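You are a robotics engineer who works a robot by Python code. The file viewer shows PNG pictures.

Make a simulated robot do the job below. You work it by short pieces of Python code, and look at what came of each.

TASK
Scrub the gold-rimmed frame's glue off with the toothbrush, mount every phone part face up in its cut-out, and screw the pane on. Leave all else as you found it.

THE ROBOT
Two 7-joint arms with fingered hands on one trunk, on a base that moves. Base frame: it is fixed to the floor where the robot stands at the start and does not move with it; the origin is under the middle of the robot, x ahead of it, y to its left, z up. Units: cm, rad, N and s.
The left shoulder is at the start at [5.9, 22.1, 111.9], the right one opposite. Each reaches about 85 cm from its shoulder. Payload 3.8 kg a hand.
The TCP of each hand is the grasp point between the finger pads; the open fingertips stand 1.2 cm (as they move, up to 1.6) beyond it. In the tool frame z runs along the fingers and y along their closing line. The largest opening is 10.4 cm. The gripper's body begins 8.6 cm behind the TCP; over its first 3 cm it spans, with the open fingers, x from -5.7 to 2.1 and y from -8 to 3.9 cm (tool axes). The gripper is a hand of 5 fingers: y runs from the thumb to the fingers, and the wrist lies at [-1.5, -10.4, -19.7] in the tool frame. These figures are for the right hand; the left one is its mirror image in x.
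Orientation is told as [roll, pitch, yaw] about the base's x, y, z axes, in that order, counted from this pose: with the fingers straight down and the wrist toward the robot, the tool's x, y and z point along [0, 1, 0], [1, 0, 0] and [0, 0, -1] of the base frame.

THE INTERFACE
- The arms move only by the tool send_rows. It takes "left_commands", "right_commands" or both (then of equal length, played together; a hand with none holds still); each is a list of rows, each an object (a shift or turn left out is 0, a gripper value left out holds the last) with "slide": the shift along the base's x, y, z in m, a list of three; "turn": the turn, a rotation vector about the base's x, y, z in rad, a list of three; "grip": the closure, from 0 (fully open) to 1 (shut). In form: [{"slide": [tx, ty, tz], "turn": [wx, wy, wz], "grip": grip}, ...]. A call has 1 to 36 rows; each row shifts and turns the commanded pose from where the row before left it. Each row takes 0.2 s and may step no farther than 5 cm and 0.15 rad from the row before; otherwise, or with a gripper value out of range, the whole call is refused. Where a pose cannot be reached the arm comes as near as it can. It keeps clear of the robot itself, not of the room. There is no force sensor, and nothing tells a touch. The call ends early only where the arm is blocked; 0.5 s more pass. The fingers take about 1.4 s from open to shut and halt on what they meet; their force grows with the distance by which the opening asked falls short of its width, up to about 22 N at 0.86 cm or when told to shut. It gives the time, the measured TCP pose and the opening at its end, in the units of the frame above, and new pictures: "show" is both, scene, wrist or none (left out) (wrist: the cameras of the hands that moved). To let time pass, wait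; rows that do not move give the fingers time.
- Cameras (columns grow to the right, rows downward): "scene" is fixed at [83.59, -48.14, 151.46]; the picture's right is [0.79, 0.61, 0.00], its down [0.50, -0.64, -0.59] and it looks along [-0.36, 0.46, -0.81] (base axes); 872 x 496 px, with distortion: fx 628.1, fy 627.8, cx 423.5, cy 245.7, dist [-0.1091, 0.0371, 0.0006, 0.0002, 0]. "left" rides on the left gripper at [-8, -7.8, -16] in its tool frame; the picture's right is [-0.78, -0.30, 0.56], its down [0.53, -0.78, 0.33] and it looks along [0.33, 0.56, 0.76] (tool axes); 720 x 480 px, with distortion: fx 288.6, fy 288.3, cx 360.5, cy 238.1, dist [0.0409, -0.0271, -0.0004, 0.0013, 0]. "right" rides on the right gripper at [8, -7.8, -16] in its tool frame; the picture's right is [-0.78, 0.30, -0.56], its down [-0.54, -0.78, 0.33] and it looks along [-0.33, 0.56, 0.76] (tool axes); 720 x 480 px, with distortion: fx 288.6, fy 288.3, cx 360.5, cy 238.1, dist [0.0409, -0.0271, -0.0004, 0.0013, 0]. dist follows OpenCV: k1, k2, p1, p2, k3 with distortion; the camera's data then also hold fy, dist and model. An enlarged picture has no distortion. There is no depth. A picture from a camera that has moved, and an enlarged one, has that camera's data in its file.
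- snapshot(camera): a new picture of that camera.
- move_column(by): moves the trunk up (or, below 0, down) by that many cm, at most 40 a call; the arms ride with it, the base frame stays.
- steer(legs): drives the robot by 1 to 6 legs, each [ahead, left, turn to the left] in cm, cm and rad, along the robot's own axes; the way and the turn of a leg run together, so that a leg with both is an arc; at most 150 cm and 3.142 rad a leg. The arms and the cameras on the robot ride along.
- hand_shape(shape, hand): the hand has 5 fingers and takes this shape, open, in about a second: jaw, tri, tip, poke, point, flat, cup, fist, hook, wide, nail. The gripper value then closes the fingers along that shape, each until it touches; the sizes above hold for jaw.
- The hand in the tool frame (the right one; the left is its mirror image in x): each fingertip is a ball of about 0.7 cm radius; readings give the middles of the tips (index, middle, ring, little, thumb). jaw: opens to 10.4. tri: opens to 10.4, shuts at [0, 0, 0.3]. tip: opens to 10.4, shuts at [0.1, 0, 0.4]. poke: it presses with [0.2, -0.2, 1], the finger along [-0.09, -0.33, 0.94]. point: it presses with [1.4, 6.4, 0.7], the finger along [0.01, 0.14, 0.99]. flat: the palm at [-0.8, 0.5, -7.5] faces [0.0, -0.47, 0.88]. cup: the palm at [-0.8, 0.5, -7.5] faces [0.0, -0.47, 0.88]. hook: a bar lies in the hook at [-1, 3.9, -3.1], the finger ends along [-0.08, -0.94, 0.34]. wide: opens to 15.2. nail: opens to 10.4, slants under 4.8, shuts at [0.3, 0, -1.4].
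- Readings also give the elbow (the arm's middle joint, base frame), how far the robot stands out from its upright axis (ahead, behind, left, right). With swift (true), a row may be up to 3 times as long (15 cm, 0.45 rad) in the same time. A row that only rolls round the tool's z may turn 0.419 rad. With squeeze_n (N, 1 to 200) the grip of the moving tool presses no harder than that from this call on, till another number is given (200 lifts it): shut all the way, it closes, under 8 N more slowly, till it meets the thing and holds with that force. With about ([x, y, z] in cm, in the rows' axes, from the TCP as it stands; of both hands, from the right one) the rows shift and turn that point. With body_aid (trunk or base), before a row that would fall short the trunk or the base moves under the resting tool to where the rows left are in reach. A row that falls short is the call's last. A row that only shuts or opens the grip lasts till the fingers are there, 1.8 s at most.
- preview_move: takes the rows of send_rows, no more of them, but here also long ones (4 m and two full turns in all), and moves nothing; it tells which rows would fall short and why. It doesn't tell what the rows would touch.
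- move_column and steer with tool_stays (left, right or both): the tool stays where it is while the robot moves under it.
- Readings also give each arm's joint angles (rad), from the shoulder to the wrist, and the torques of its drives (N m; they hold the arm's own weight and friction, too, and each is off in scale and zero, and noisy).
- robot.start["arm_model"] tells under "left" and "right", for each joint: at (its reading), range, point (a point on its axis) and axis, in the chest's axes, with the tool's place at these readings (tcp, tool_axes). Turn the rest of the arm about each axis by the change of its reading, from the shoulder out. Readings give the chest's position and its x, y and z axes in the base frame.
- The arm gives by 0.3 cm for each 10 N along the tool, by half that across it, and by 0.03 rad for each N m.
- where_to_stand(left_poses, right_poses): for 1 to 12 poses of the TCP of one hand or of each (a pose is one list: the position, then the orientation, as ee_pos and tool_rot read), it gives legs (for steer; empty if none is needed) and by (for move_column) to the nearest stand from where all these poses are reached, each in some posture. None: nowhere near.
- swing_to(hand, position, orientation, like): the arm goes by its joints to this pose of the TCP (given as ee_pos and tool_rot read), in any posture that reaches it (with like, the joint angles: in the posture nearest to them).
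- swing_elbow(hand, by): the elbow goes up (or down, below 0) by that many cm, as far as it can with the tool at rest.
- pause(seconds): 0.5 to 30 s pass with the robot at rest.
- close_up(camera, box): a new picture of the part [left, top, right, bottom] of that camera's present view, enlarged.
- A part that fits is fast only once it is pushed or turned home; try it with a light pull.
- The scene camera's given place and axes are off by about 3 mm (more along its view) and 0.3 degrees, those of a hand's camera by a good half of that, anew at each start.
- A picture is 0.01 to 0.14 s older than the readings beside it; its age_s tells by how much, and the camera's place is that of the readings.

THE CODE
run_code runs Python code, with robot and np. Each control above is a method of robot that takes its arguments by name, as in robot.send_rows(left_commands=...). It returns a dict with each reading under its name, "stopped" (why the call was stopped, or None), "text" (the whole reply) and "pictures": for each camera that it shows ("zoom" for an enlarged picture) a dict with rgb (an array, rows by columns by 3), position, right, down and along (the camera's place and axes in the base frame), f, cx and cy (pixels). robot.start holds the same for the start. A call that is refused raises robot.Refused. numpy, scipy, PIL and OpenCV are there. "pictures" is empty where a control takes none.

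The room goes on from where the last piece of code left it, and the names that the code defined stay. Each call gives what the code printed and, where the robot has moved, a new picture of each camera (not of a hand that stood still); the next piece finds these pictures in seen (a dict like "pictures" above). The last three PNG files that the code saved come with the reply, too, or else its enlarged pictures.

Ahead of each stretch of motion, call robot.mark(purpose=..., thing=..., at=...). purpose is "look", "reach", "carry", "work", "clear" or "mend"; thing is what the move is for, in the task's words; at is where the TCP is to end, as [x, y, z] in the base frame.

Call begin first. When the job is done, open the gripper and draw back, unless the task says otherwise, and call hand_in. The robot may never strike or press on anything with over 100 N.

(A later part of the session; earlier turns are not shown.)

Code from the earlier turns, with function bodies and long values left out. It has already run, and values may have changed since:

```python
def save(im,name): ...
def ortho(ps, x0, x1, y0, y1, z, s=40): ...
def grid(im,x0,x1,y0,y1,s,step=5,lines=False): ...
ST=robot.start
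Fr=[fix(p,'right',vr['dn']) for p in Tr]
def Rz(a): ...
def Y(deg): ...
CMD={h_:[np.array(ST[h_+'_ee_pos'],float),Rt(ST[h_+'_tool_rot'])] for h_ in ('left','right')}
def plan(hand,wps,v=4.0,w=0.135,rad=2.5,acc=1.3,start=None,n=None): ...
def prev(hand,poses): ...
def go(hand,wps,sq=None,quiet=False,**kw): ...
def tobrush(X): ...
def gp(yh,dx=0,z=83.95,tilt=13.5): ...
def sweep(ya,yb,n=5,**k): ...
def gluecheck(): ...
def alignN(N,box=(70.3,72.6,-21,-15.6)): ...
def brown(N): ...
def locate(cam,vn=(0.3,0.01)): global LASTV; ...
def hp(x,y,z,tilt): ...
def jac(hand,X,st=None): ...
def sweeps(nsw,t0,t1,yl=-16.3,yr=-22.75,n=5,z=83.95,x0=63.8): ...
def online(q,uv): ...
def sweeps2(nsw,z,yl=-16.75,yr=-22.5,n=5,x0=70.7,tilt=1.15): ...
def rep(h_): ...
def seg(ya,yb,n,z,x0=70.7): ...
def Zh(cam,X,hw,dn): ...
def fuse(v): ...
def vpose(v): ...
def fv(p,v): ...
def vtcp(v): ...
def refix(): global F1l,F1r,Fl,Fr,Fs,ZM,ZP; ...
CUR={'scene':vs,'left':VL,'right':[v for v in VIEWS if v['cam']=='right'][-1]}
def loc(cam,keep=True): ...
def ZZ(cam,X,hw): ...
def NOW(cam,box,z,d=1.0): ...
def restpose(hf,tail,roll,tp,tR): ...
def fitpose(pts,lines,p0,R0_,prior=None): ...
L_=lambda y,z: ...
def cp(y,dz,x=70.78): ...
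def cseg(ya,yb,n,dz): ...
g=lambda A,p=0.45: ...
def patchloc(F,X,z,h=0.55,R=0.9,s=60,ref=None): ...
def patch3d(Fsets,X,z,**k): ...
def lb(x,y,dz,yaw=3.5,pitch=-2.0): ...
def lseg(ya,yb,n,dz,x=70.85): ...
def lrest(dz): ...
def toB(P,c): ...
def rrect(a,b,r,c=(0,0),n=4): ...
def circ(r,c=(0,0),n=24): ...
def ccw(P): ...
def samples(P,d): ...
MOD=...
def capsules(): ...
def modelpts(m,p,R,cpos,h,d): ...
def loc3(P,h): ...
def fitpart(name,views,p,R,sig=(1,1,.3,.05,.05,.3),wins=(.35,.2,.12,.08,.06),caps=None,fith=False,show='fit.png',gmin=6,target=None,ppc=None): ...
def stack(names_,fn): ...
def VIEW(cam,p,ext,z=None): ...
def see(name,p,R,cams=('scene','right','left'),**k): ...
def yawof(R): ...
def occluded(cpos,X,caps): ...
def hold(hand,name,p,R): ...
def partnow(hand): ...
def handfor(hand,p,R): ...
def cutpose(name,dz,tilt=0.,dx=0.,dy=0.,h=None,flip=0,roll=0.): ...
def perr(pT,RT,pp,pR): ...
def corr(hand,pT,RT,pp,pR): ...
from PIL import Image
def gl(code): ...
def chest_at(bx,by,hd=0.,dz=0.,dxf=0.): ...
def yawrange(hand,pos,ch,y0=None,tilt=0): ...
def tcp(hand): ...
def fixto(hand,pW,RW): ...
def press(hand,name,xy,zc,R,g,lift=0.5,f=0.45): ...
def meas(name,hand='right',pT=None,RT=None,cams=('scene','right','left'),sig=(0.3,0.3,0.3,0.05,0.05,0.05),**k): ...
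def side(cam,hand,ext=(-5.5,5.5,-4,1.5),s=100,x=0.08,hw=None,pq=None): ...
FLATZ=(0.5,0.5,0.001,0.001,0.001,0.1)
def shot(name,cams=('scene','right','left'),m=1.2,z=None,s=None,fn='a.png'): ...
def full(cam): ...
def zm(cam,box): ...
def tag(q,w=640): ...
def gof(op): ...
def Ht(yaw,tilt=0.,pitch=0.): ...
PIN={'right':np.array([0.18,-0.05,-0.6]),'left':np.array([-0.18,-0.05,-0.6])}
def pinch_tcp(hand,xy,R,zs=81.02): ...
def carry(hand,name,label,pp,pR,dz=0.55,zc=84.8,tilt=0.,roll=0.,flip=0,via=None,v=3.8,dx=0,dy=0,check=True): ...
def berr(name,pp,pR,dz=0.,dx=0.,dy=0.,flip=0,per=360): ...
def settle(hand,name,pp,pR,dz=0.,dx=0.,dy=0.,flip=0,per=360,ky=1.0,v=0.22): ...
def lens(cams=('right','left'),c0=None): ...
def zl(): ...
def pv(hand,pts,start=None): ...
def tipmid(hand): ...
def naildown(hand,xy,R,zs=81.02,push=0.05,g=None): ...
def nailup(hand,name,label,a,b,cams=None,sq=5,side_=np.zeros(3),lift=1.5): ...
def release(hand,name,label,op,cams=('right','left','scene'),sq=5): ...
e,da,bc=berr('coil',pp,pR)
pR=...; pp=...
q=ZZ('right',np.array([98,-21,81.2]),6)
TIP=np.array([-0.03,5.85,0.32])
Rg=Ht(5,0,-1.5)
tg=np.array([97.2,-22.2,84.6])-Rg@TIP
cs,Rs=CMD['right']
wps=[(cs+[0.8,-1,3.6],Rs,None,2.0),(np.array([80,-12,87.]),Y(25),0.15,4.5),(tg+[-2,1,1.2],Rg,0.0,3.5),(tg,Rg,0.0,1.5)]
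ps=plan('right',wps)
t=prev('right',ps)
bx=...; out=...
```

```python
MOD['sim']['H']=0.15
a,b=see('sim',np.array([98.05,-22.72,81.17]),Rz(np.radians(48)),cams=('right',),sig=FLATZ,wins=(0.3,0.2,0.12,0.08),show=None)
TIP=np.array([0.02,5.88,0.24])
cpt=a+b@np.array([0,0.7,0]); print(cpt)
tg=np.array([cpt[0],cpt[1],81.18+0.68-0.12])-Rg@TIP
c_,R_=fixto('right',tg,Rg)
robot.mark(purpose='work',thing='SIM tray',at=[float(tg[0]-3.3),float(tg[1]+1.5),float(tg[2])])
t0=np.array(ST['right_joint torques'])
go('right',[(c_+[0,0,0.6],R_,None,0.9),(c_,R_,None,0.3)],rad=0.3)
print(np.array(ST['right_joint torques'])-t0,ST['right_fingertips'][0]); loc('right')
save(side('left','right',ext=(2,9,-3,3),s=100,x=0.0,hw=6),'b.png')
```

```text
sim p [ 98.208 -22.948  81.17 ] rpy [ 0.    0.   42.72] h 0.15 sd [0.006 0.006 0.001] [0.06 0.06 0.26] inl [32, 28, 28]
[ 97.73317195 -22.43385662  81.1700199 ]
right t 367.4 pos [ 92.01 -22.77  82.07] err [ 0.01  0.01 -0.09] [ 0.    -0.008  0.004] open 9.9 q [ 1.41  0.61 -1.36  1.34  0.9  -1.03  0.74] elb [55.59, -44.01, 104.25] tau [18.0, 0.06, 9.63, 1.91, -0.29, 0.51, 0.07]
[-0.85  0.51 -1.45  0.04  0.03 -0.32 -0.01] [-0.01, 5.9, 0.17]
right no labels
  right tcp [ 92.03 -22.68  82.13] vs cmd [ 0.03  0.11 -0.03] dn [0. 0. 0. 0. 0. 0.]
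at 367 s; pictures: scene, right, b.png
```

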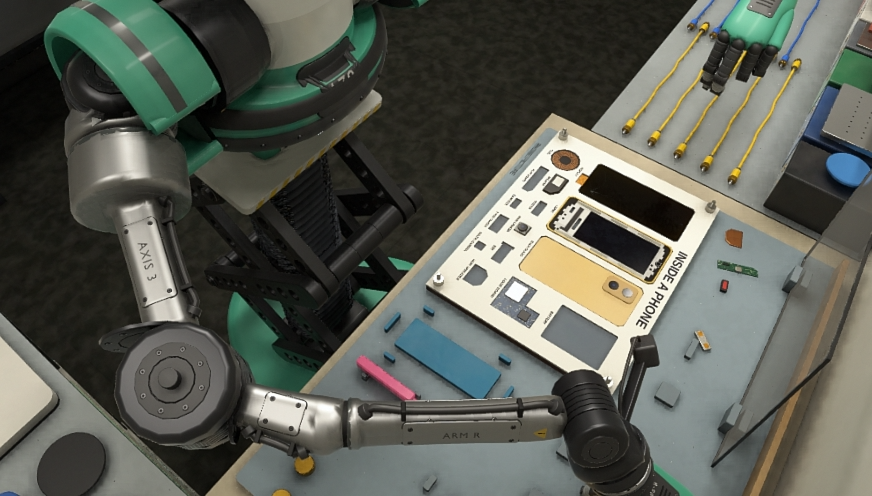

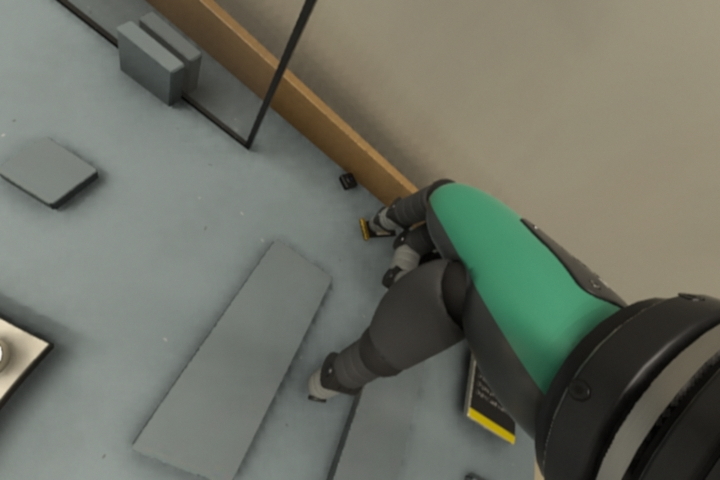

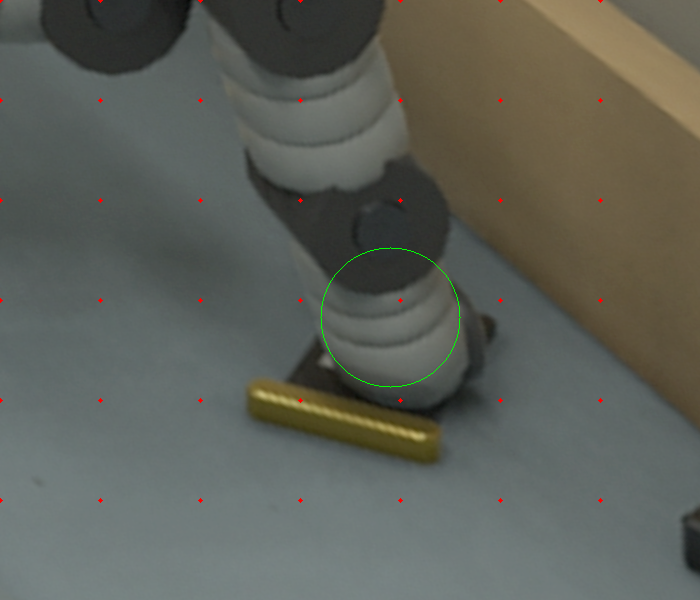

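```python
cs,Rs=CMD['right']
tip0=cs+Rs@TIP
wps=[]
for f_ in (0.25,0.5,0.75,1.0):
    Rk=Rz(np.radians(10*f_))@Rs
    wps.append((tip0+f_*np.array([-3.4,1.9,-0.05])-Rk@TIP,Rk,None,0.6))
go('right',wps,rad=0.3)
loc('right')
bx=(91,103,-27,-15)
out=[grid(ortho(NOW(c_,bx,81.2),*bx,81.2,s=55),*bx,55,step=1) for c_ in ('right','left')]
save(np.hstack(out),'a.png')
```

```text
right t 368.9 pos [ 88.83 -21.95  82.13] err [ 0.05 -0.06  0.02] [-0.001 -0.01  -0.002] open 9.89 q [ 1.4   0.71 -1.38  1.5   0.96 -0.99  0.63] elb [53.99, -46.77, 104.38] tau [17.22, 0.22, 10.56, 2.06, 0.0, 0.76, -0.06]
right no labels
  right tcp [ 88.82 -21.89  82.14] vs cmd [0.04 0.   0.02] dn [0. 0. 0. 0. 0. 0.]
at 369 s; pictures: scene, right, a.png
```

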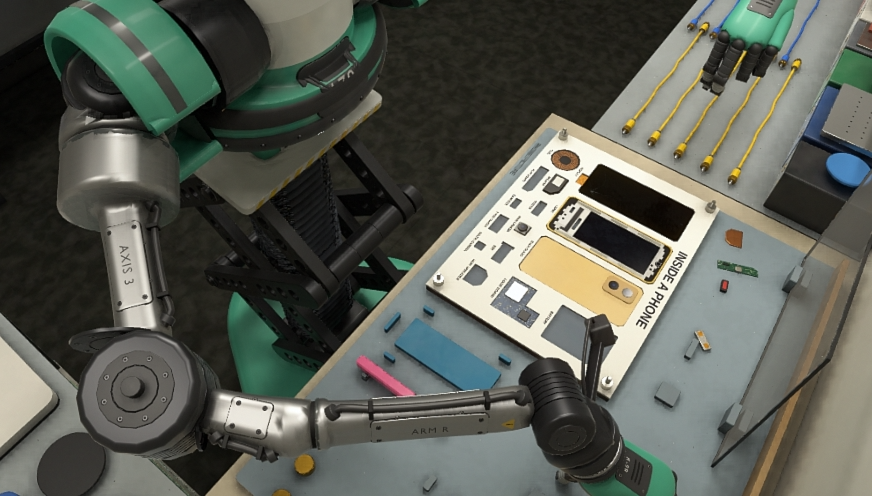

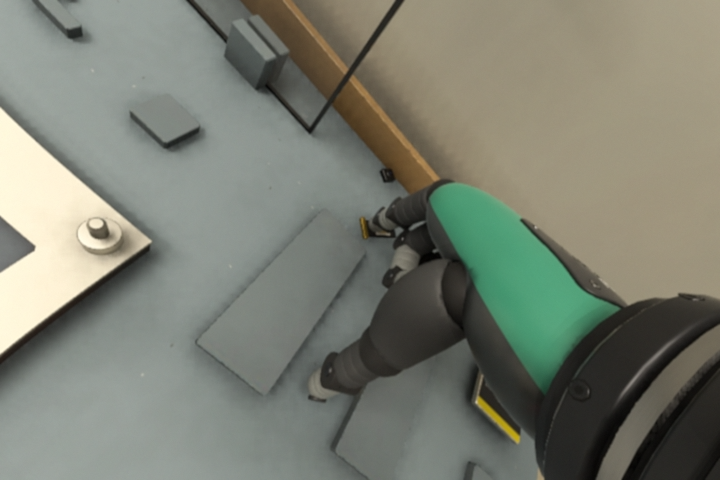

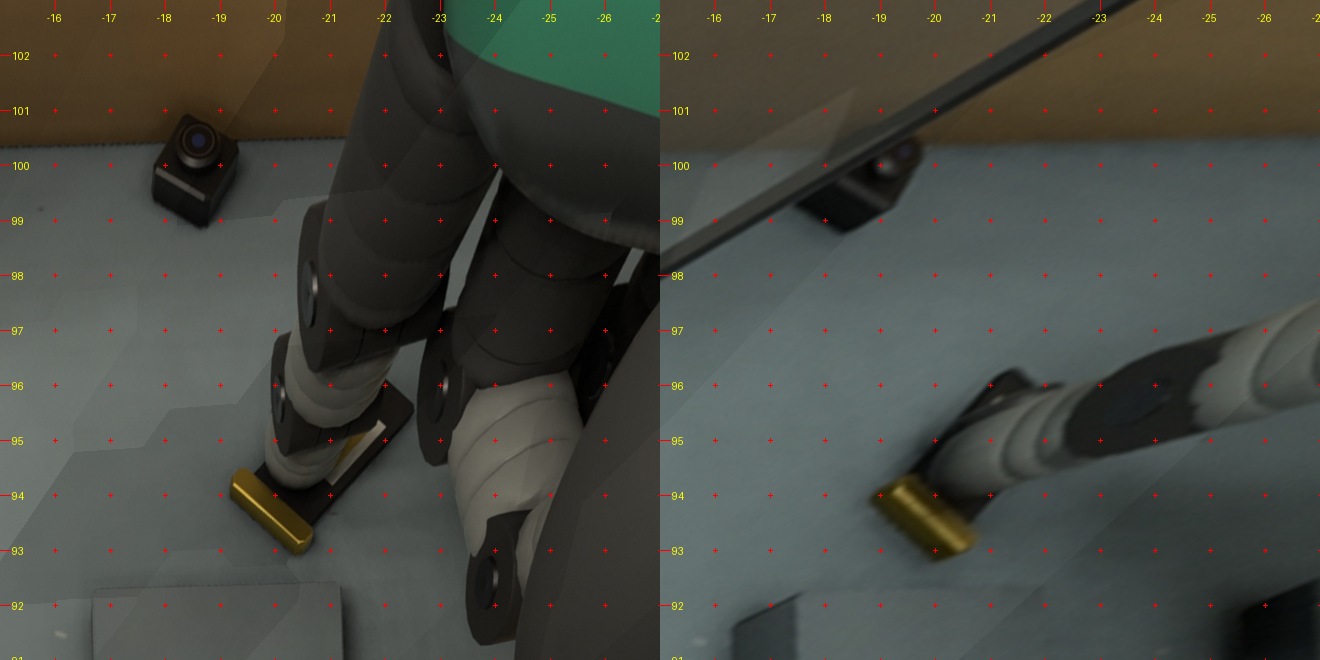

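```python
print([np.round(x,2).tolist() if not isinstance(x,dict) else x for x in MOD['frame']['inner']])
Rg=Y(50)
PIN['right']=np.array([0.22,-0.03,-0.68])
tg=pinch_tcp('right',[94.75,-20.95],Rg)
cs,Rs=CMD['right']
wps=[(cs+[0,0,2.0],Rs,0.0,1.0),(tg+[-1.5,-0.5,3.5],Y(35),0.55,1.5),(tg+[0,0,1.3],Rg,gof(1.75),1.0)]
ps=plan('right',wps,rad=1.0); t=prev('right',ps); print(len(ps),t,tg)
if 'every' in t:
    robot.mark(purpose='reach',thing='SIM tray',at=[float(x) for x in tg])
    go('right',wps,rad=1.0)
    print(ST['right_fingertips'])
    pt,Qt=loc('right'); print(pt-tg)
    bx=(92,98,-24,-18)
    out=[grid(ortho(NOW(c_,bx,81.2),*bx,81.2,s=110),*bx,110,step=1) for c_ in ('right','left')]
    save(np.hstack(out),'a.png')
```

```text
Traceback (most recent call last):
  File "code164", line 2, in <module>
    print([np.round(x,2).tolist() if not isinstance(x,dict) else x for x in MOD['frame']['inner']])
           ~~~~~~~~^^^^^
ValueError: setting an array element with a sequence. The requested array has an inhomogeneous shape after 1 dimensions. The detected shape was (2,) + inhomogeneous part.
at 369 s; pictures: none, as the robot has not moved
```

```python
print(MOD['frame']['inner'][0])
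Rg=Y(50)
PIN['right']=np.array([0.22,-0.03,-0.68])
tg=pinch_tcp('right',[94.75,-20.95],Rg)
cs,Rs=CMD['right']
wps=[(cs+[0,0,2.0],Rs,0.0,1.0),(tg+[-1.5,-0.5,3.5],Y(35),0.55,1.5),(tg+[0,0,1.3],Rg,gof(1.75),1.0)]
ps=plan('right',wps,rad=1.0); t=prev('right',ps); print(len(ps),t,tg)
if 'every' in t:
    robot.mark(purpose='reach',thing='SIM tray',at=[float(x) for x in tg])
    go('right',wps,rad=1.0)
    print(ST['right_fingertips'])
    pt,Qt=loc('right'); print(pt-tg)
    bx=(92,98,-24,-18)
    out=[grid(ortho(NOW(c_,bx,81.2),*bx,81.2,s=110),*bx,110,step=1) for c_ in ('right','left')]
    save(np.hstack(out),'a.png')
```

```text
(array([[ 6.525,  2.84 ],
       [-4.325,  2.84 ],
       [-4.325, -2.84 ],
       [ 6.525, -2.84 ]]), -0.12)
10 every row is in reach [ 94.93781341 -21.06843194  80.34      ]
right t 371.4 pos [ 94.87 -21.15  81.59] err [-0.07 -0.08 -0.05] [ 0.003 -0.001  0.002] open 2.2 q [ 1.41  0.42 -1.2   0.83  1.56 -0.98 -0.64] elb [57.54, -39.43, 103.99] tau [21.67, 0.22, 8.12, 2.85, 0.42, 1.01, 0.04]
[[0.3, 1.37, -1.54], [-0.94, -0.43, -4.89], [-2.49, -0.63, -5.6], [-3.6, -0.89, -6.31], [0.26, -1.94, -1.68]]
right no labels
  right tcp [ 94.75 -21.16  81.61] vs cmd [-0.19 -0.09 -0.03] dn [0. 0. 0. 0. 0. 0.]
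[-0.18796711 -0.09222707  1.27020135]
at 371 s; pictures: scene, right, a.png
```

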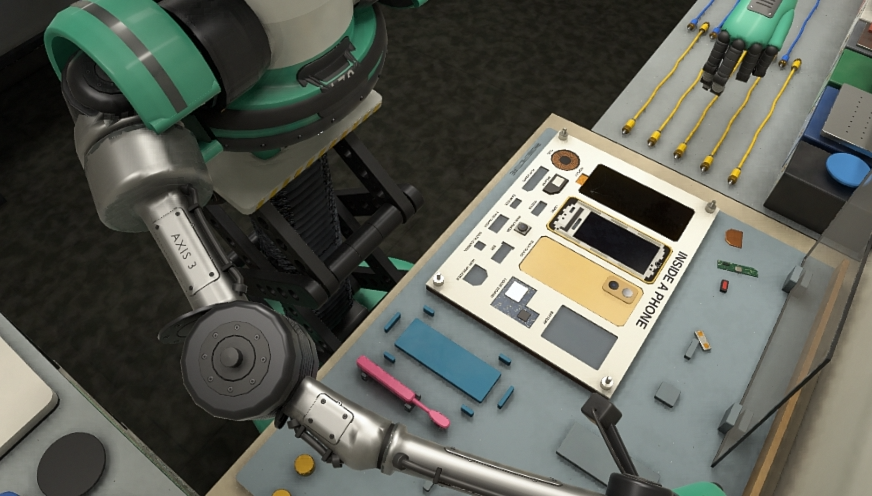

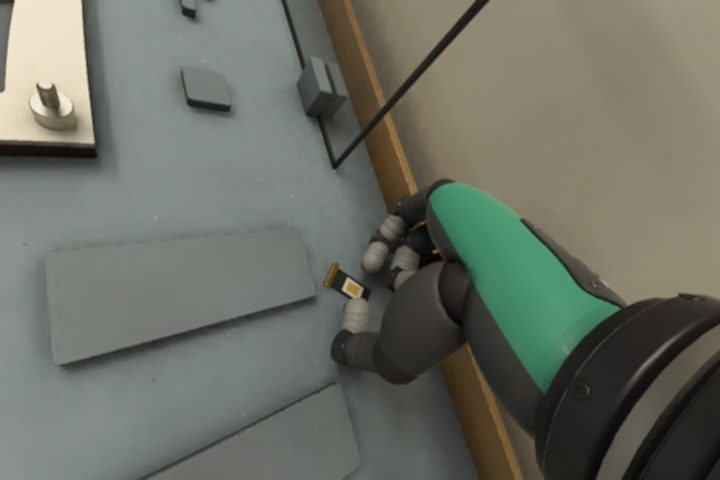

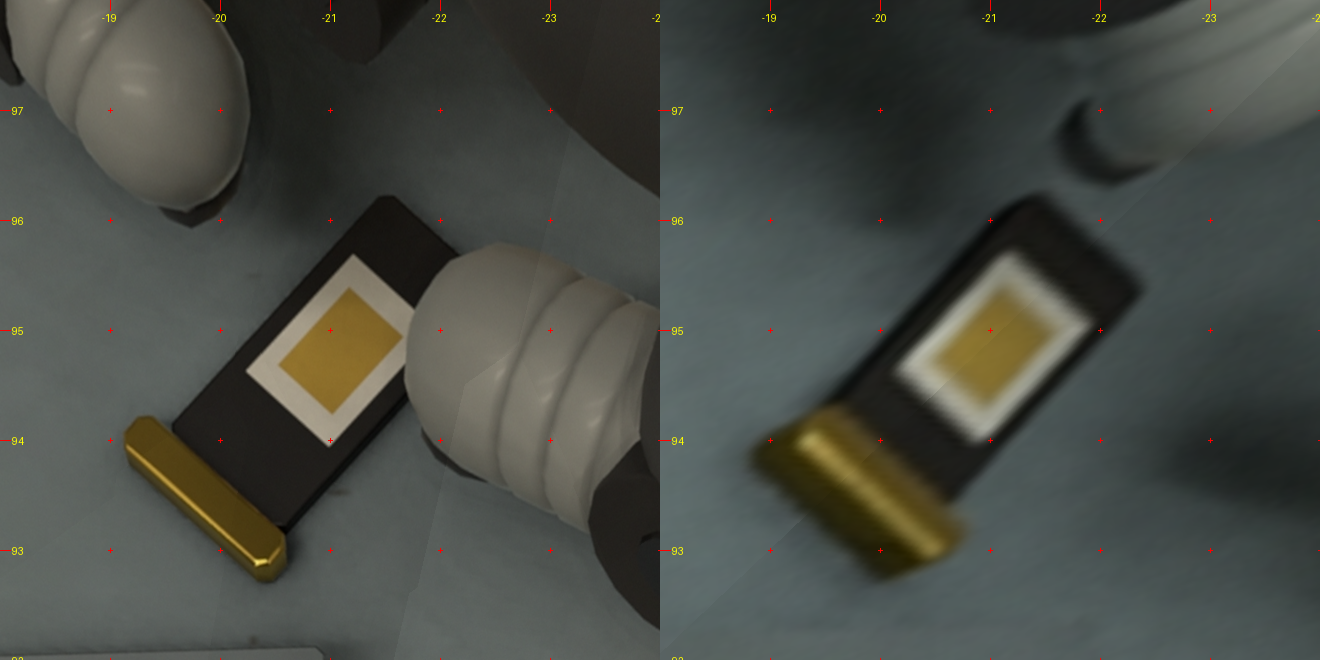

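```python
def rect(cx,cy,hx,hy): return np.array([[cx+hx,cy+hy],[cx-hx,cy+hy],[cx-hx,cy-hy],[cx+hx,cy-hy]])
SIMT=MOD['sim']['poly'].copy()
MOD['sim']['poly']=np.array([[0.7,1.3],[-0.7,1.3],[-0.7,-1.62],[-0.62,-1.7],[0.62,-1.7],[0.7,-1.62]])
MOD['sim']['inner']=[(rect(0,-0.34,0.508,0.72),0.01),(rect(0,-0.34,0.33,0.48),0.01)]
MOD['sim']['h']=0.16; MOD['sim']['H']=0.16
a,b=see('sim',np.array([94.57,-20.87,81.18]),Rz(np.radians(47.6)),cams=('right',),sig=FLATZ,wins=(0.08,0.06,0.04),show='b.png')
naildown('right',a+b@np.array([0,0.15,0]),Y(np.degrees(yawof(b))),push=0.15)
pp,pR=nailup('right','sim','SIM tray',a,b,cams=('right','left'),side_=np.array([-0.2,0,0]))
```

```text
sim p [ 94.574 -20.862  81.18 ] rpy [-1.000e-02 -1.000e-02  4.778e+01] h 0.16 sd [0.004 0.004 0.001] [0.06 0.06 0.24] inl [36, 11, 103]
right t 372.6 pos [ 94.99 -20.9   80.25] err [-0.06 -0.25  0.05] [ 0.005 -0.003 -0.002] open 1.83 q [ 1.39  0.41 -1.21  0.82  1.53 -0.94 -0.59] elb [57.61, -38.8, 103.37] tau [19.0, -0.34, 7.19, 2.23, 0.28, 0.83, -0.09]
  dtau [-2.7 -0.6 -0.9 -0.6 -0.1 -0.2 -0.1]
right t 373.3 pos [ 95.11 -20.68  80.28] err [ 0.06 -0.03  0.08] [ 0.007 -0.005 -0.003] open 1.13 q [ 1.39  0.41 -1.21  0.82  1.53 -0.93 -0.59] elb [57.75, -38.97, 103.51] tau [17.68, 0.57, 5.74, 1.95, 0.08, -0.42, -0.12]
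tips [[0.3, 1.36, -1.33], [-0.91, -0.43, -4.74], [-2.5, -0.69, -5.52], [-3.65, -0.87, -6.27], [0.22, -1.15, -1.49]]
right no labels
  right tcp [ 95.12 -20.65  80.33] vs cmd [ 0.07 -0.01  0.13] dn [0. 0. 0. 0. 0. 0.]
sim p [ 94.605 -20.613  81.18 ] rpy [-0.000e+00 -1.000e-02  5.021e+01] h 0.16 sd [0.008 0.009 0.001] [0.06 0.06 0.61] inl [13, 27]
right t 374.4 pos [ 94.82 -20.87  81.33] err [-0.03 -0.22 -0.37] [ 0.003 -0.003 -0.   ] open 0.94 q [ 1.4   0.43 -1.21  0.87  1.52 -0.95 -0.55] elb [57.4, -39.58, 103.69] tau [21.57, -0.34, 9.0, 2.61, 0.53, 0.82, -0.05]
[[0.24, 1.11, -1.4], [-0.89, -0.39, -5.6], [-2.52, -0.67, -6.32], [-3.56, -0.73, -6.78], [0.33, -1.4, -1.5]]
right no labels
  right tcp [ 94.76 -20.83  81.42] vs cmd [-0.09 -0.19 -0.28] dn [0. 0. 0. 0. 0. 0.]
sim p [ 94.282 -20.613  82.346] rpy [ 1.79 -0.36 52.4 ] h 0.16 sd [0.006 0.006 0.005] [0.45 0.43 0.32] inl [6, 28, 32, 67]
 in hand:  to go [-0.037 -0.174 -0.072] [-1.65 -1.04 -2.09]
at 374 s; pictures: scene, right, b.png, a.png, fit.png
```

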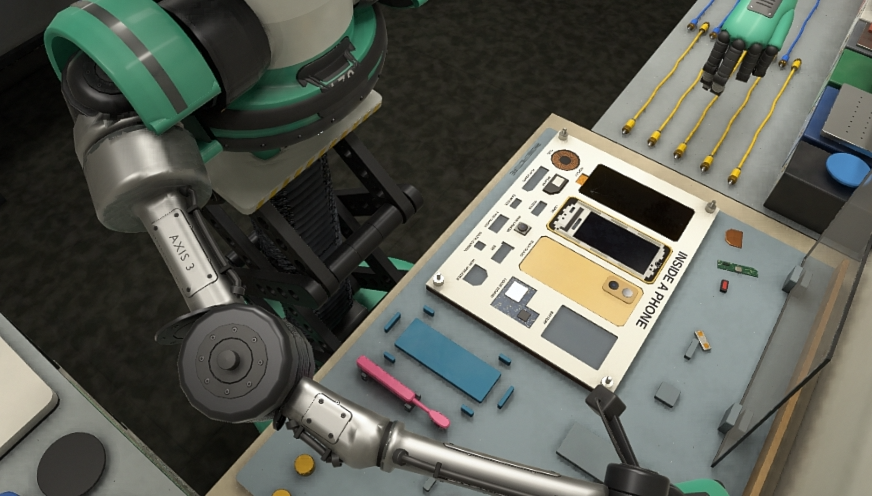

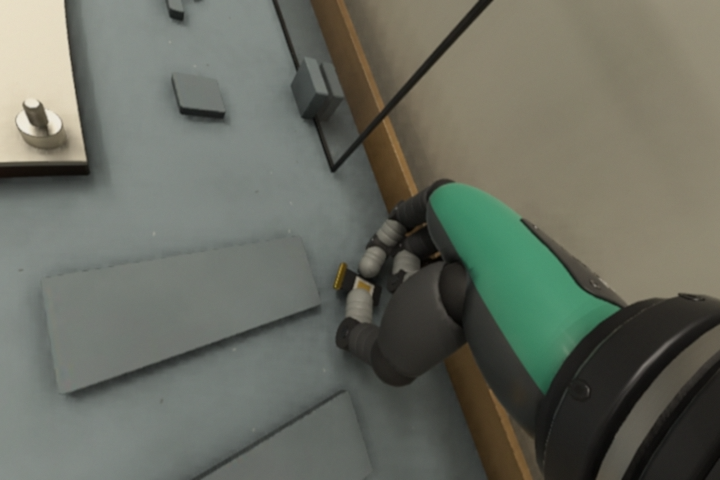

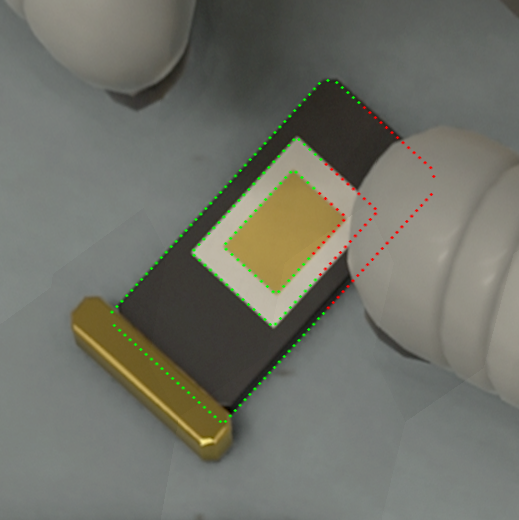

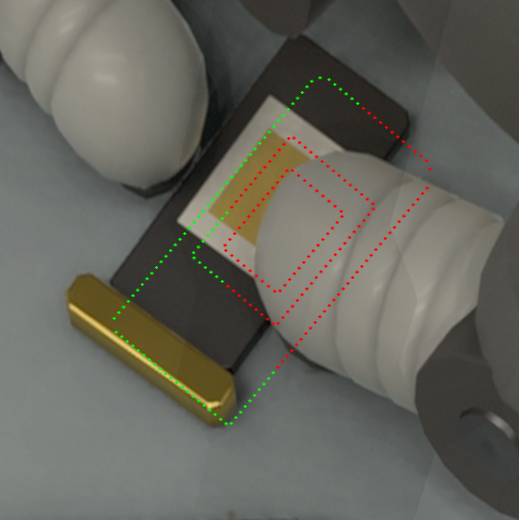

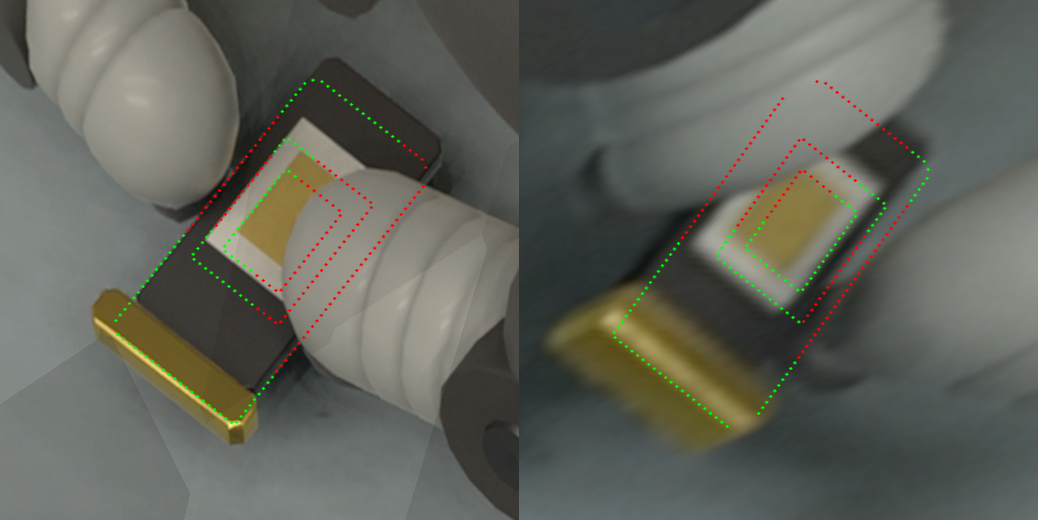

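```python
MOD['sim']['poly']=np.array([[0.7,1.2],[-0.7,1.2],[-0.7,-1.62],[-0.62,-1.7],[0.62,-1.7],[0.7,-1.62]])
pp,pR=see('sim',np.array([94.37,-20.68,82.18]),Rz(np.radians(53)),cams=('right','left'),sig=(0.2,0.2,0.2,0.05,0.05,0.05),wins=(0.1,0.08,0.06,0.04))
print(vtcp(CUR['right'])[0])
save(side('left','right',ext=(-4,4,-3,1),s=110,x=0.25),'a.png')
```

```text
sim p [ 94.318 -20.608  82.286] rpy [ 2.22 -1.35 52.93] h 0.16 sd [0.012 0.009 0.006] [0.43 0.42 0.31] inl [6, 3, 27, 14, 57]
[ 94.76389825 -20.83196234  81.42243023]
at 374 s; pictures: fit.png, a.png
```

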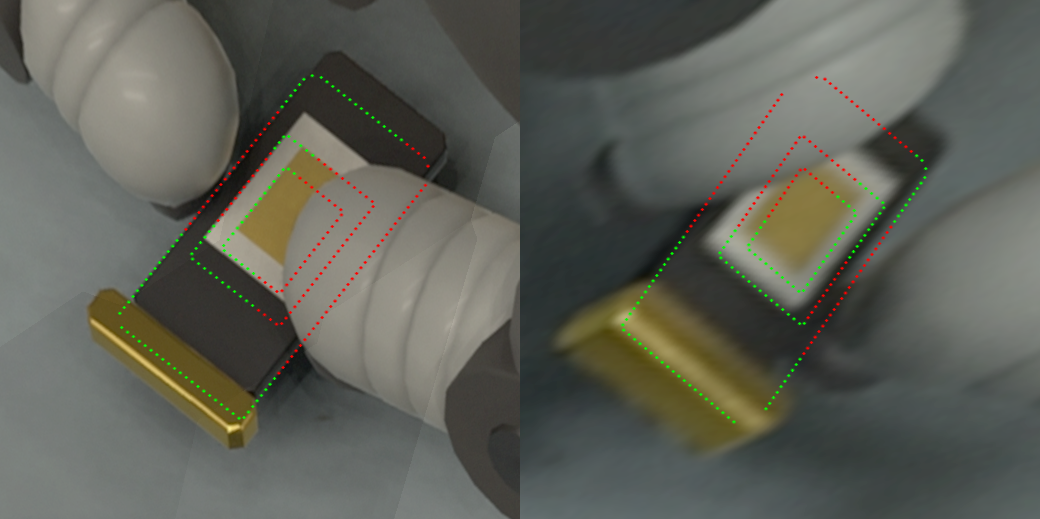

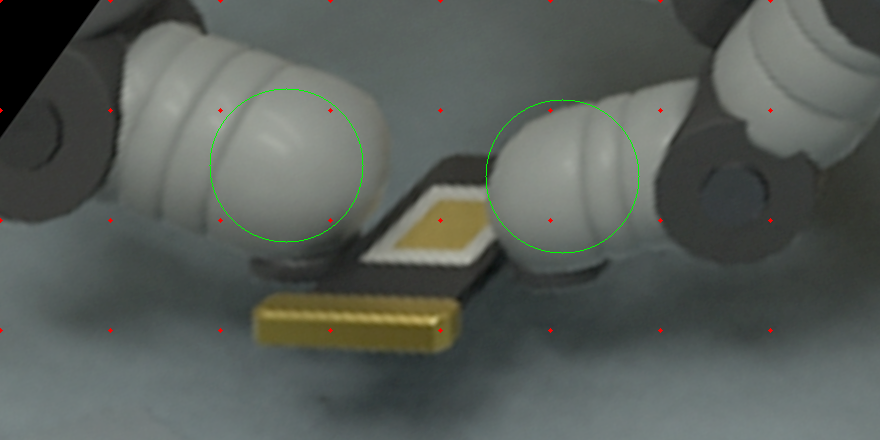

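```python
MOD['sim']['inner']=[(rect(0,-0.34,0.508,0.72),0.01)]
pp,pR=see('sim',pp+[0.15,-0.12,0.0],Rz(np.radians(53)),cams=('right','left'),sig=(0.1,0.1,0.1,0.03,0.03,0.03),wins=(0.08,0.06,0.04),show='a.png')
pR=Rz(yawof(pR))
res=carry('right','sim','SIM tray',pp,pR,dz=0.55,v=3.8,zc=85.0)
if res:
    pT,RT=res
    pp,pR=meas('sim','right',pT,RT,sig=(0.15,0.15,0.15,0.04,0.04,0.05),wins=(0.1,0.08,0.06,0.04)); berr('sim',pp,pR)
```

```text
sim p [ 94.551 -20.743  82.208] rpy [-0.65 -0.26 51.55] h 0.16 sd [0.006 0.006 0.005] [0.37 0.39 0.27] inl [4, 13, 30, 3, 85]
every row is in reach
right t 377.9 pos [61.05 -3.13 82.27] err [ 0.05 -0.37 -0.23] [-0.001 -0.006  0.   ] open 0.94 q [ 1.27  0.33 -1.57  2.19  0.47 -1.86  1.74] elb [56.47, -36.5, 98.98] tau [12.71, -1.63, 9.23, 2.84, -0.51, -0.05, -0.01]
right 11 labels, mean off [0.061 0.121 0.   ] sd [0.032 0.011 0.   ]
  right tcp [61.06 -3.01 82.28] vs cmd [ 0.06 -0.25 -0.23] dn [-0.012  0.008  0.008 -0.     0.    -0.001]
sim p [60.988 -2.814 83.053] rpy [-1.55  0.37  1.13] h 0.16 sd [0.006 0.009 0.008] [0.21 0.62 0.29] inl [30, 28, 24, 40]
 in hand:  to go [-0.     0.026  0.007] [ 1.51 -0.47  0.59]
 target:  to go [-0.145  0.091 -0.043] [ 1.56 -0.33  0.49]
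  bottom to go [-0.147  0.091 -0.593] yaw 0.49
at 378 s; pictures: scene, right, a.png, fit.png
```

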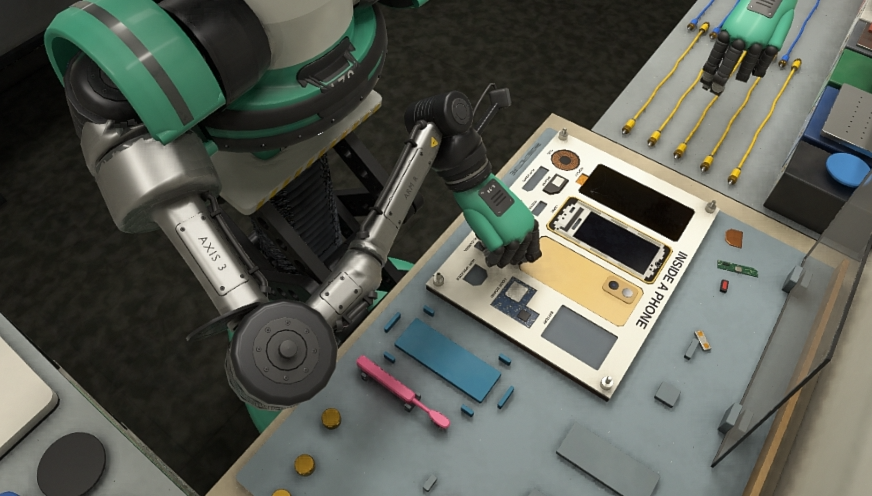

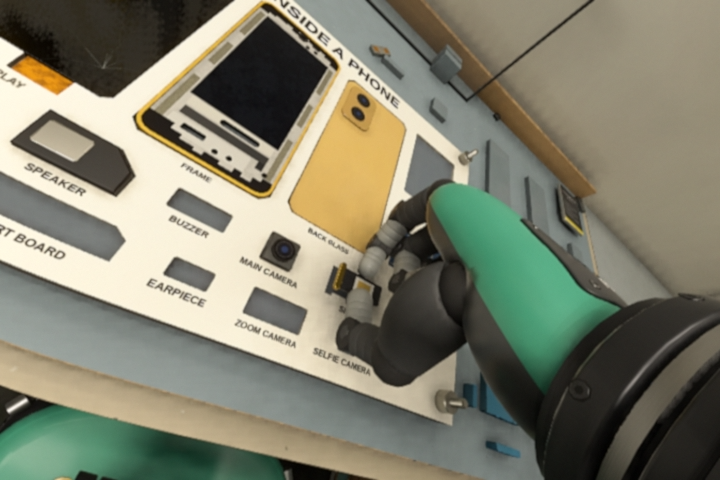

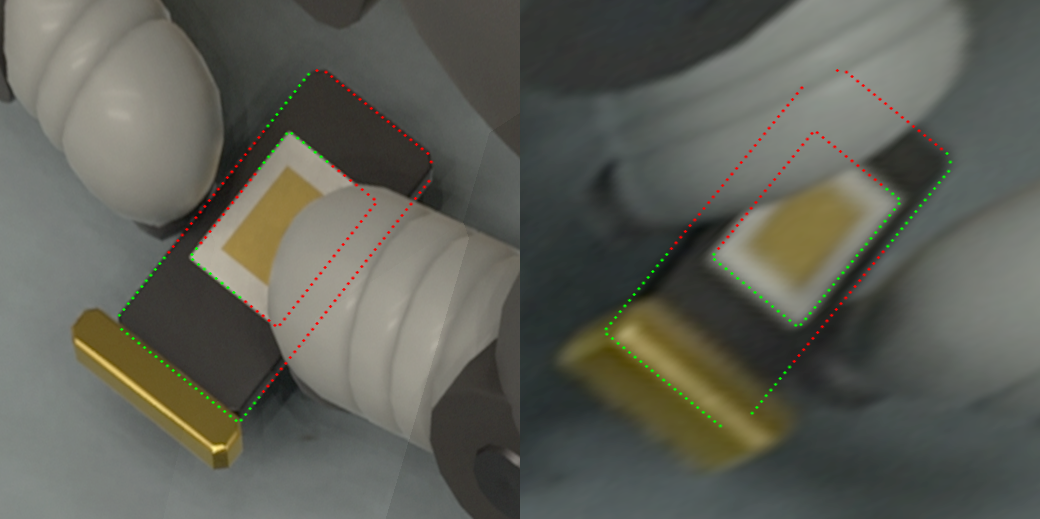

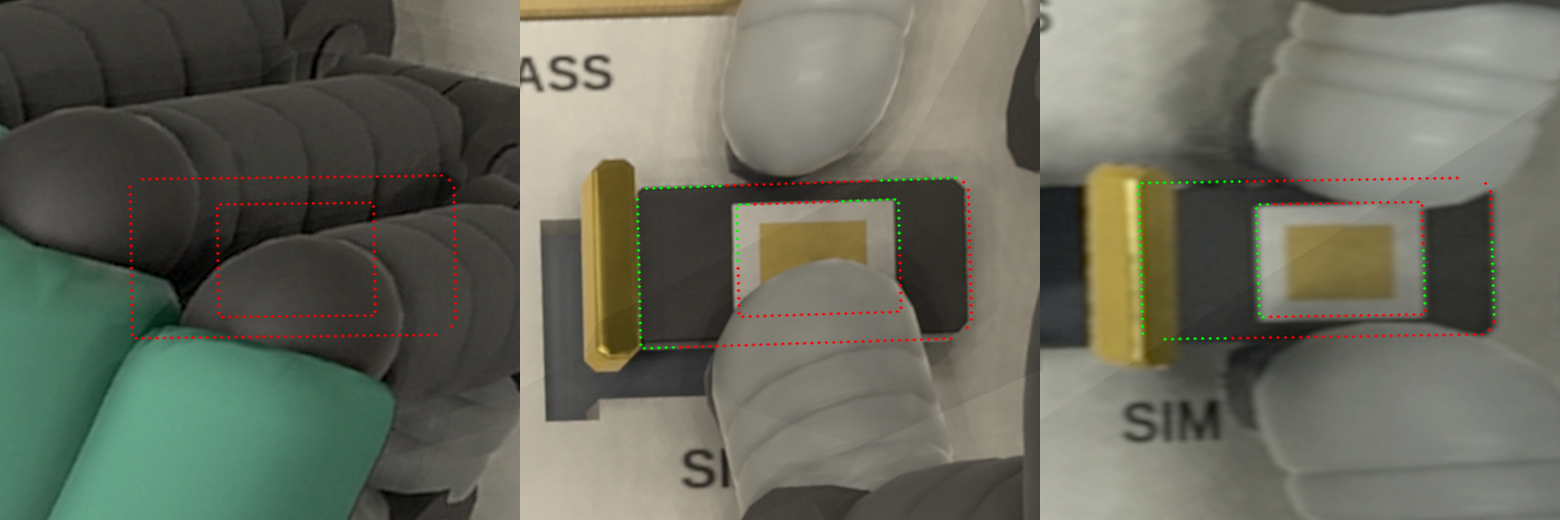

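```python
hold('right','sim',pp,pR)
settle('right','sim',pp,pR,dz=0.03)
pp,pR=meas('sim','right',cams=('right','left'),sig=(0.08,0.08,0.06,0.02,0.02,0.02),wins=(0.06,0.05,0.04)); berr('sim',pp,pR)
pn,Rn=partnow('right'); berr('sim',pn,Rn)
shot('sim',cams=('right','left'),m=0.6)
```

```text
bottom to go [-0.147  0.091 -0.563] yaw 0.49
right t 378.8 pos [60.88 -3.02 81.64] err [ 0.03 -0.35 -0.3 ] [-0.001 -0.002  0.002] open 0.94 q [ 1.26  0.33 -1.58  2.19  0.46 -1.85  1.74] elb [56.41, -36.12, 98.98] tau [12.24, -2.02, 9.11, 2.89, -0.55, -0.09, 0.0]
right 10 labels, mean off [-0.021  0.031  0.   ] sd [0.01  0.015 0.   ]
  right tcp [60.85 -2.93 81.74] vs cmd [ 0.01 -0.26 -0.2 ] dn [ 0.004 -0.008 -0.055  0.001  0.    -0.   ]
sim p [60.77  -2.725 82.519] rpy [-1.58  0.09  2.21] h 0.16 sd [0.006 0.01  0.009] [0.21 0.55 0.29] inl [39, 22, 26, 39]
 in hand:  to go [ 0.014 -0.014 -0.003] [-0.02  0.35 -0.54]
  bottom to go [ 0.07   0.001 -0.059] yaw -0.59
  bottom to go [ 0.057  0.016 -0.056] yaw -0.05
at 379 s; pictures: scene, right, fit.png, a.png
```

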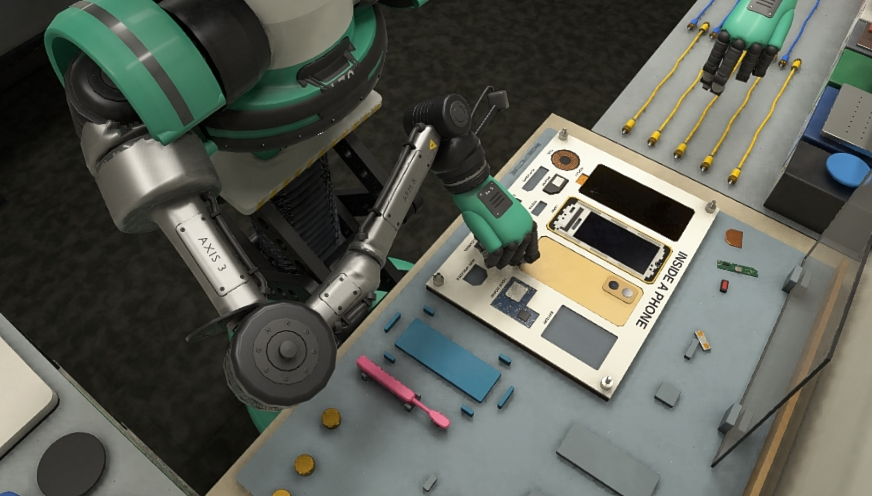

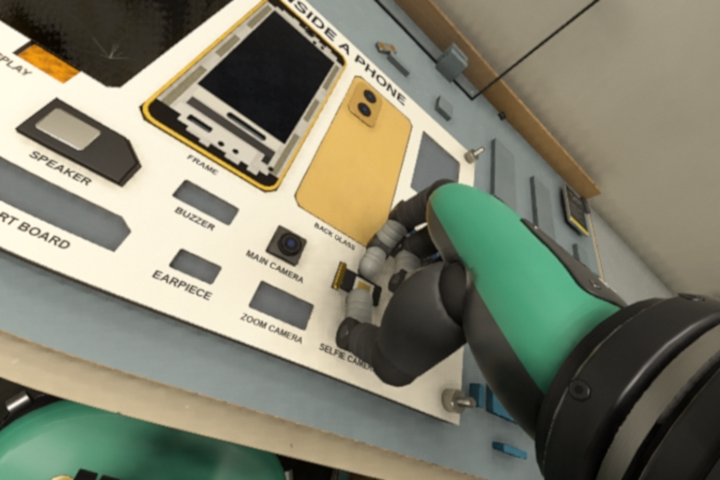

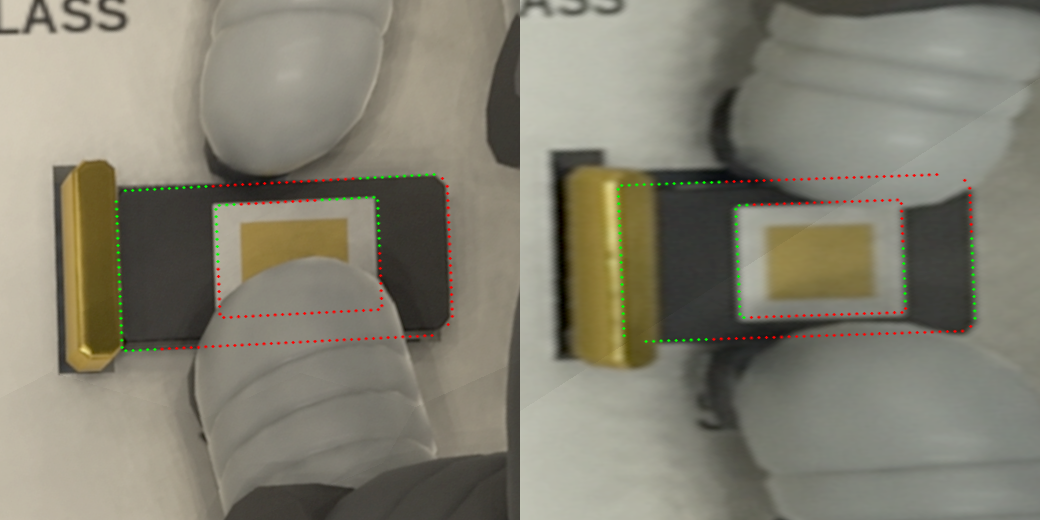

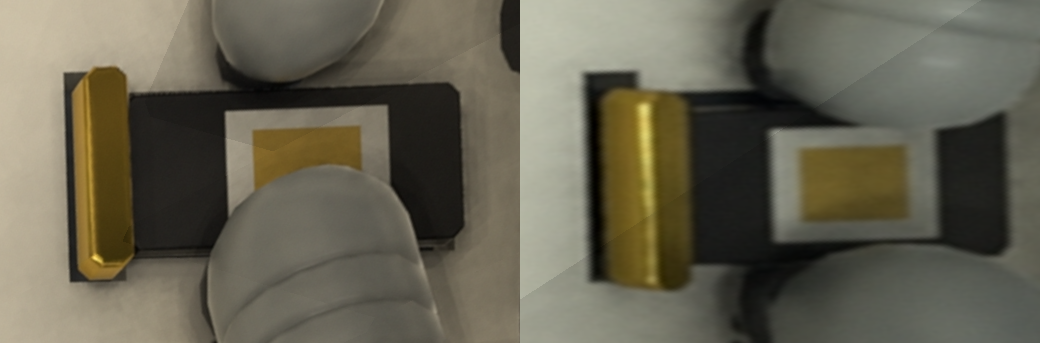

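```python
hold('right','sim',pp,pR)
cs,Rs=CMD['right']
go('right',[(cs+[0.08,0.01,-0.07],Rs,None,0.15)])
pp,pR=meas('sim','right',cams=('right','left'),sig=(0.08,0.08,0.06,0.02,0.02,0.02),wins=(0.06,0.05,0.04)); e,da,bc=berr('sim',pp,pR)
shot('sim',cams=('right','left'),m=0.6,fn='b.png')
if np.abs(e[:2]).max()<0.045:
    release('right','sim','SIM tray',1.55,cams=('right','left'))
```

```text
right t 379.2 pos [60.9 -3.  81.6] err [-0.03 -0.34 -0.27] [-0.001 -0.004  0.002] open 0.94 q [ 1.26  0.33 -1.58  2.19  0.46 -1.85  1.74] elb [56.4, -36.26, 98.49] tau [12.38, -1.78, 9.11, 2.77, -0.55, -0.12, -0.02]
right 10 labels, mean off [-0.015  0.032  0.   ] sd [0.008 0.015 0.   ]
  right tcp [60.88 -2.91 81.7 ] vs cmd [-0.05 -0.25 -0.17] dn [ 0.007 -0.017 -0.05   0.001  0.    -0.   ]
sim p [60.789 -2.703 82.481] rpy [-1.55  0.03  2.32] h 0.16 sd [0.006 0.011 0.009] [0.21 0.54 0.29] inl [40, 25, 28, 42]
 in hand:  to go [ 0.002 -0.002 -0.001] [-0.03  0.04 -0.12]
  bottom to go [ 0.051 -0.021 -0.021] yaw -0.7
at 379 s; pictures: scene, fit.png, b.png
```

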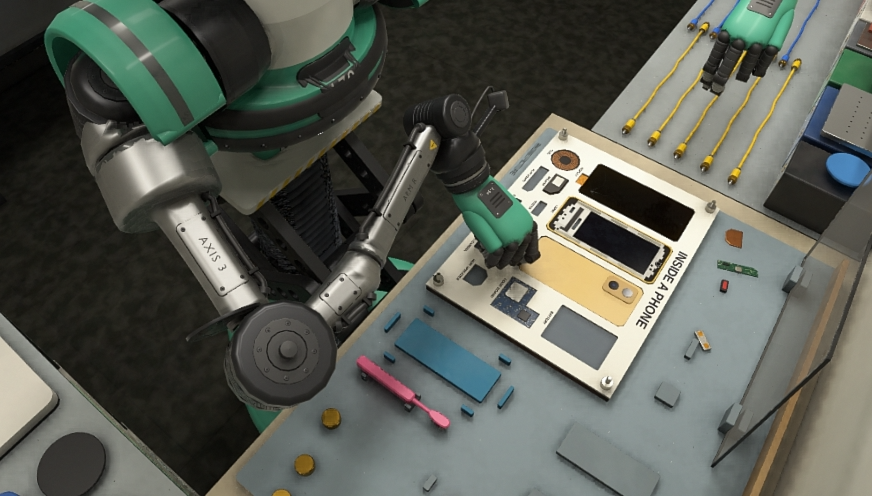

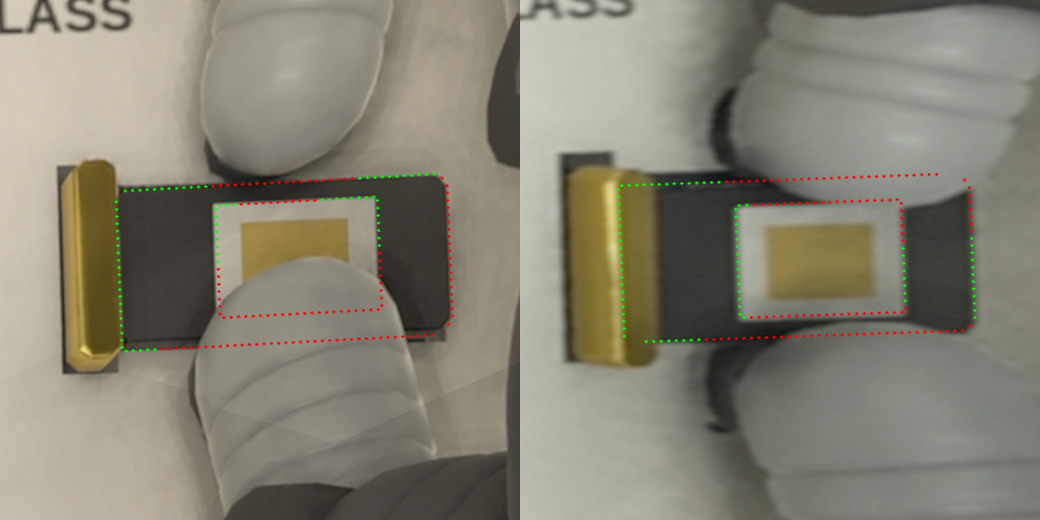

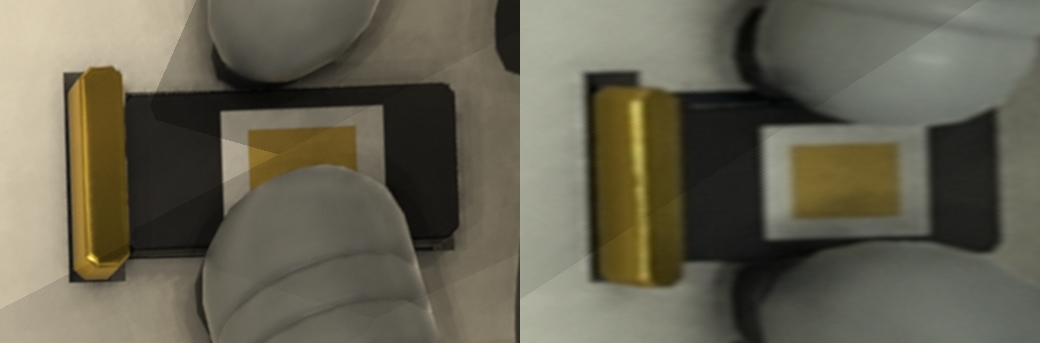

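```python
cs,Rs=CMD['right']
go('right',[(cs+[0.06,-0.01,-0.02],Rz(np.radians(-0.3))@Rs,None,0.15)])
pp,pR=meas('sim','right',cams=('right','left'),sig=(0.08,0.08,0.06,0.02,0.02,0.02),wins=(0.06,0.05,0.04)); e,da,bc=berr('sim',pp,pR)
if np.abs(e[:2]).max()<0.045:
    release('right','sim','SIM tray',1.55,cams=('right','left'))
```

```text
right t 379.6 pos [61.04 -2.93 81.7 ] err [ 0.05 -0.26 -0.15] [-0.003 -0.005  0.001] open 0.94 q [ 1.26  0.33 -1.58  2.19  0.46 -1.86  1.74] elb [56.43, -36.04, 99.11] tau [12.28, -1.68, 9.56, 2.67, -0.47, -0.12, 0.03]
right 10 labels, mean off [0.145 0.036 0.   ] sd [0.052 0.042 0.   ]
  right tcp [60.97 -2.84 81.78] vs cmd [-0.01 -0.17 -0.07] dn [-0.02   0.057 -0.052  0.001 -0.001 -0.002]
sim p [60.91  -2.639 82.544] rpy [-1.61  0.3   1.58] h 0.16 sd [0.006 0.01  0.008] [0.2  0.54 0.27] inl [35, 29, 25, 42]
 in hand:  to go [-0.019  0.014  0.015] [-0.02 -0.24  0.42]
  bottom to go [-0.069 -0.084 -0.084] yaw 0.03
at 380 s; pictures: scene, fit.png
```

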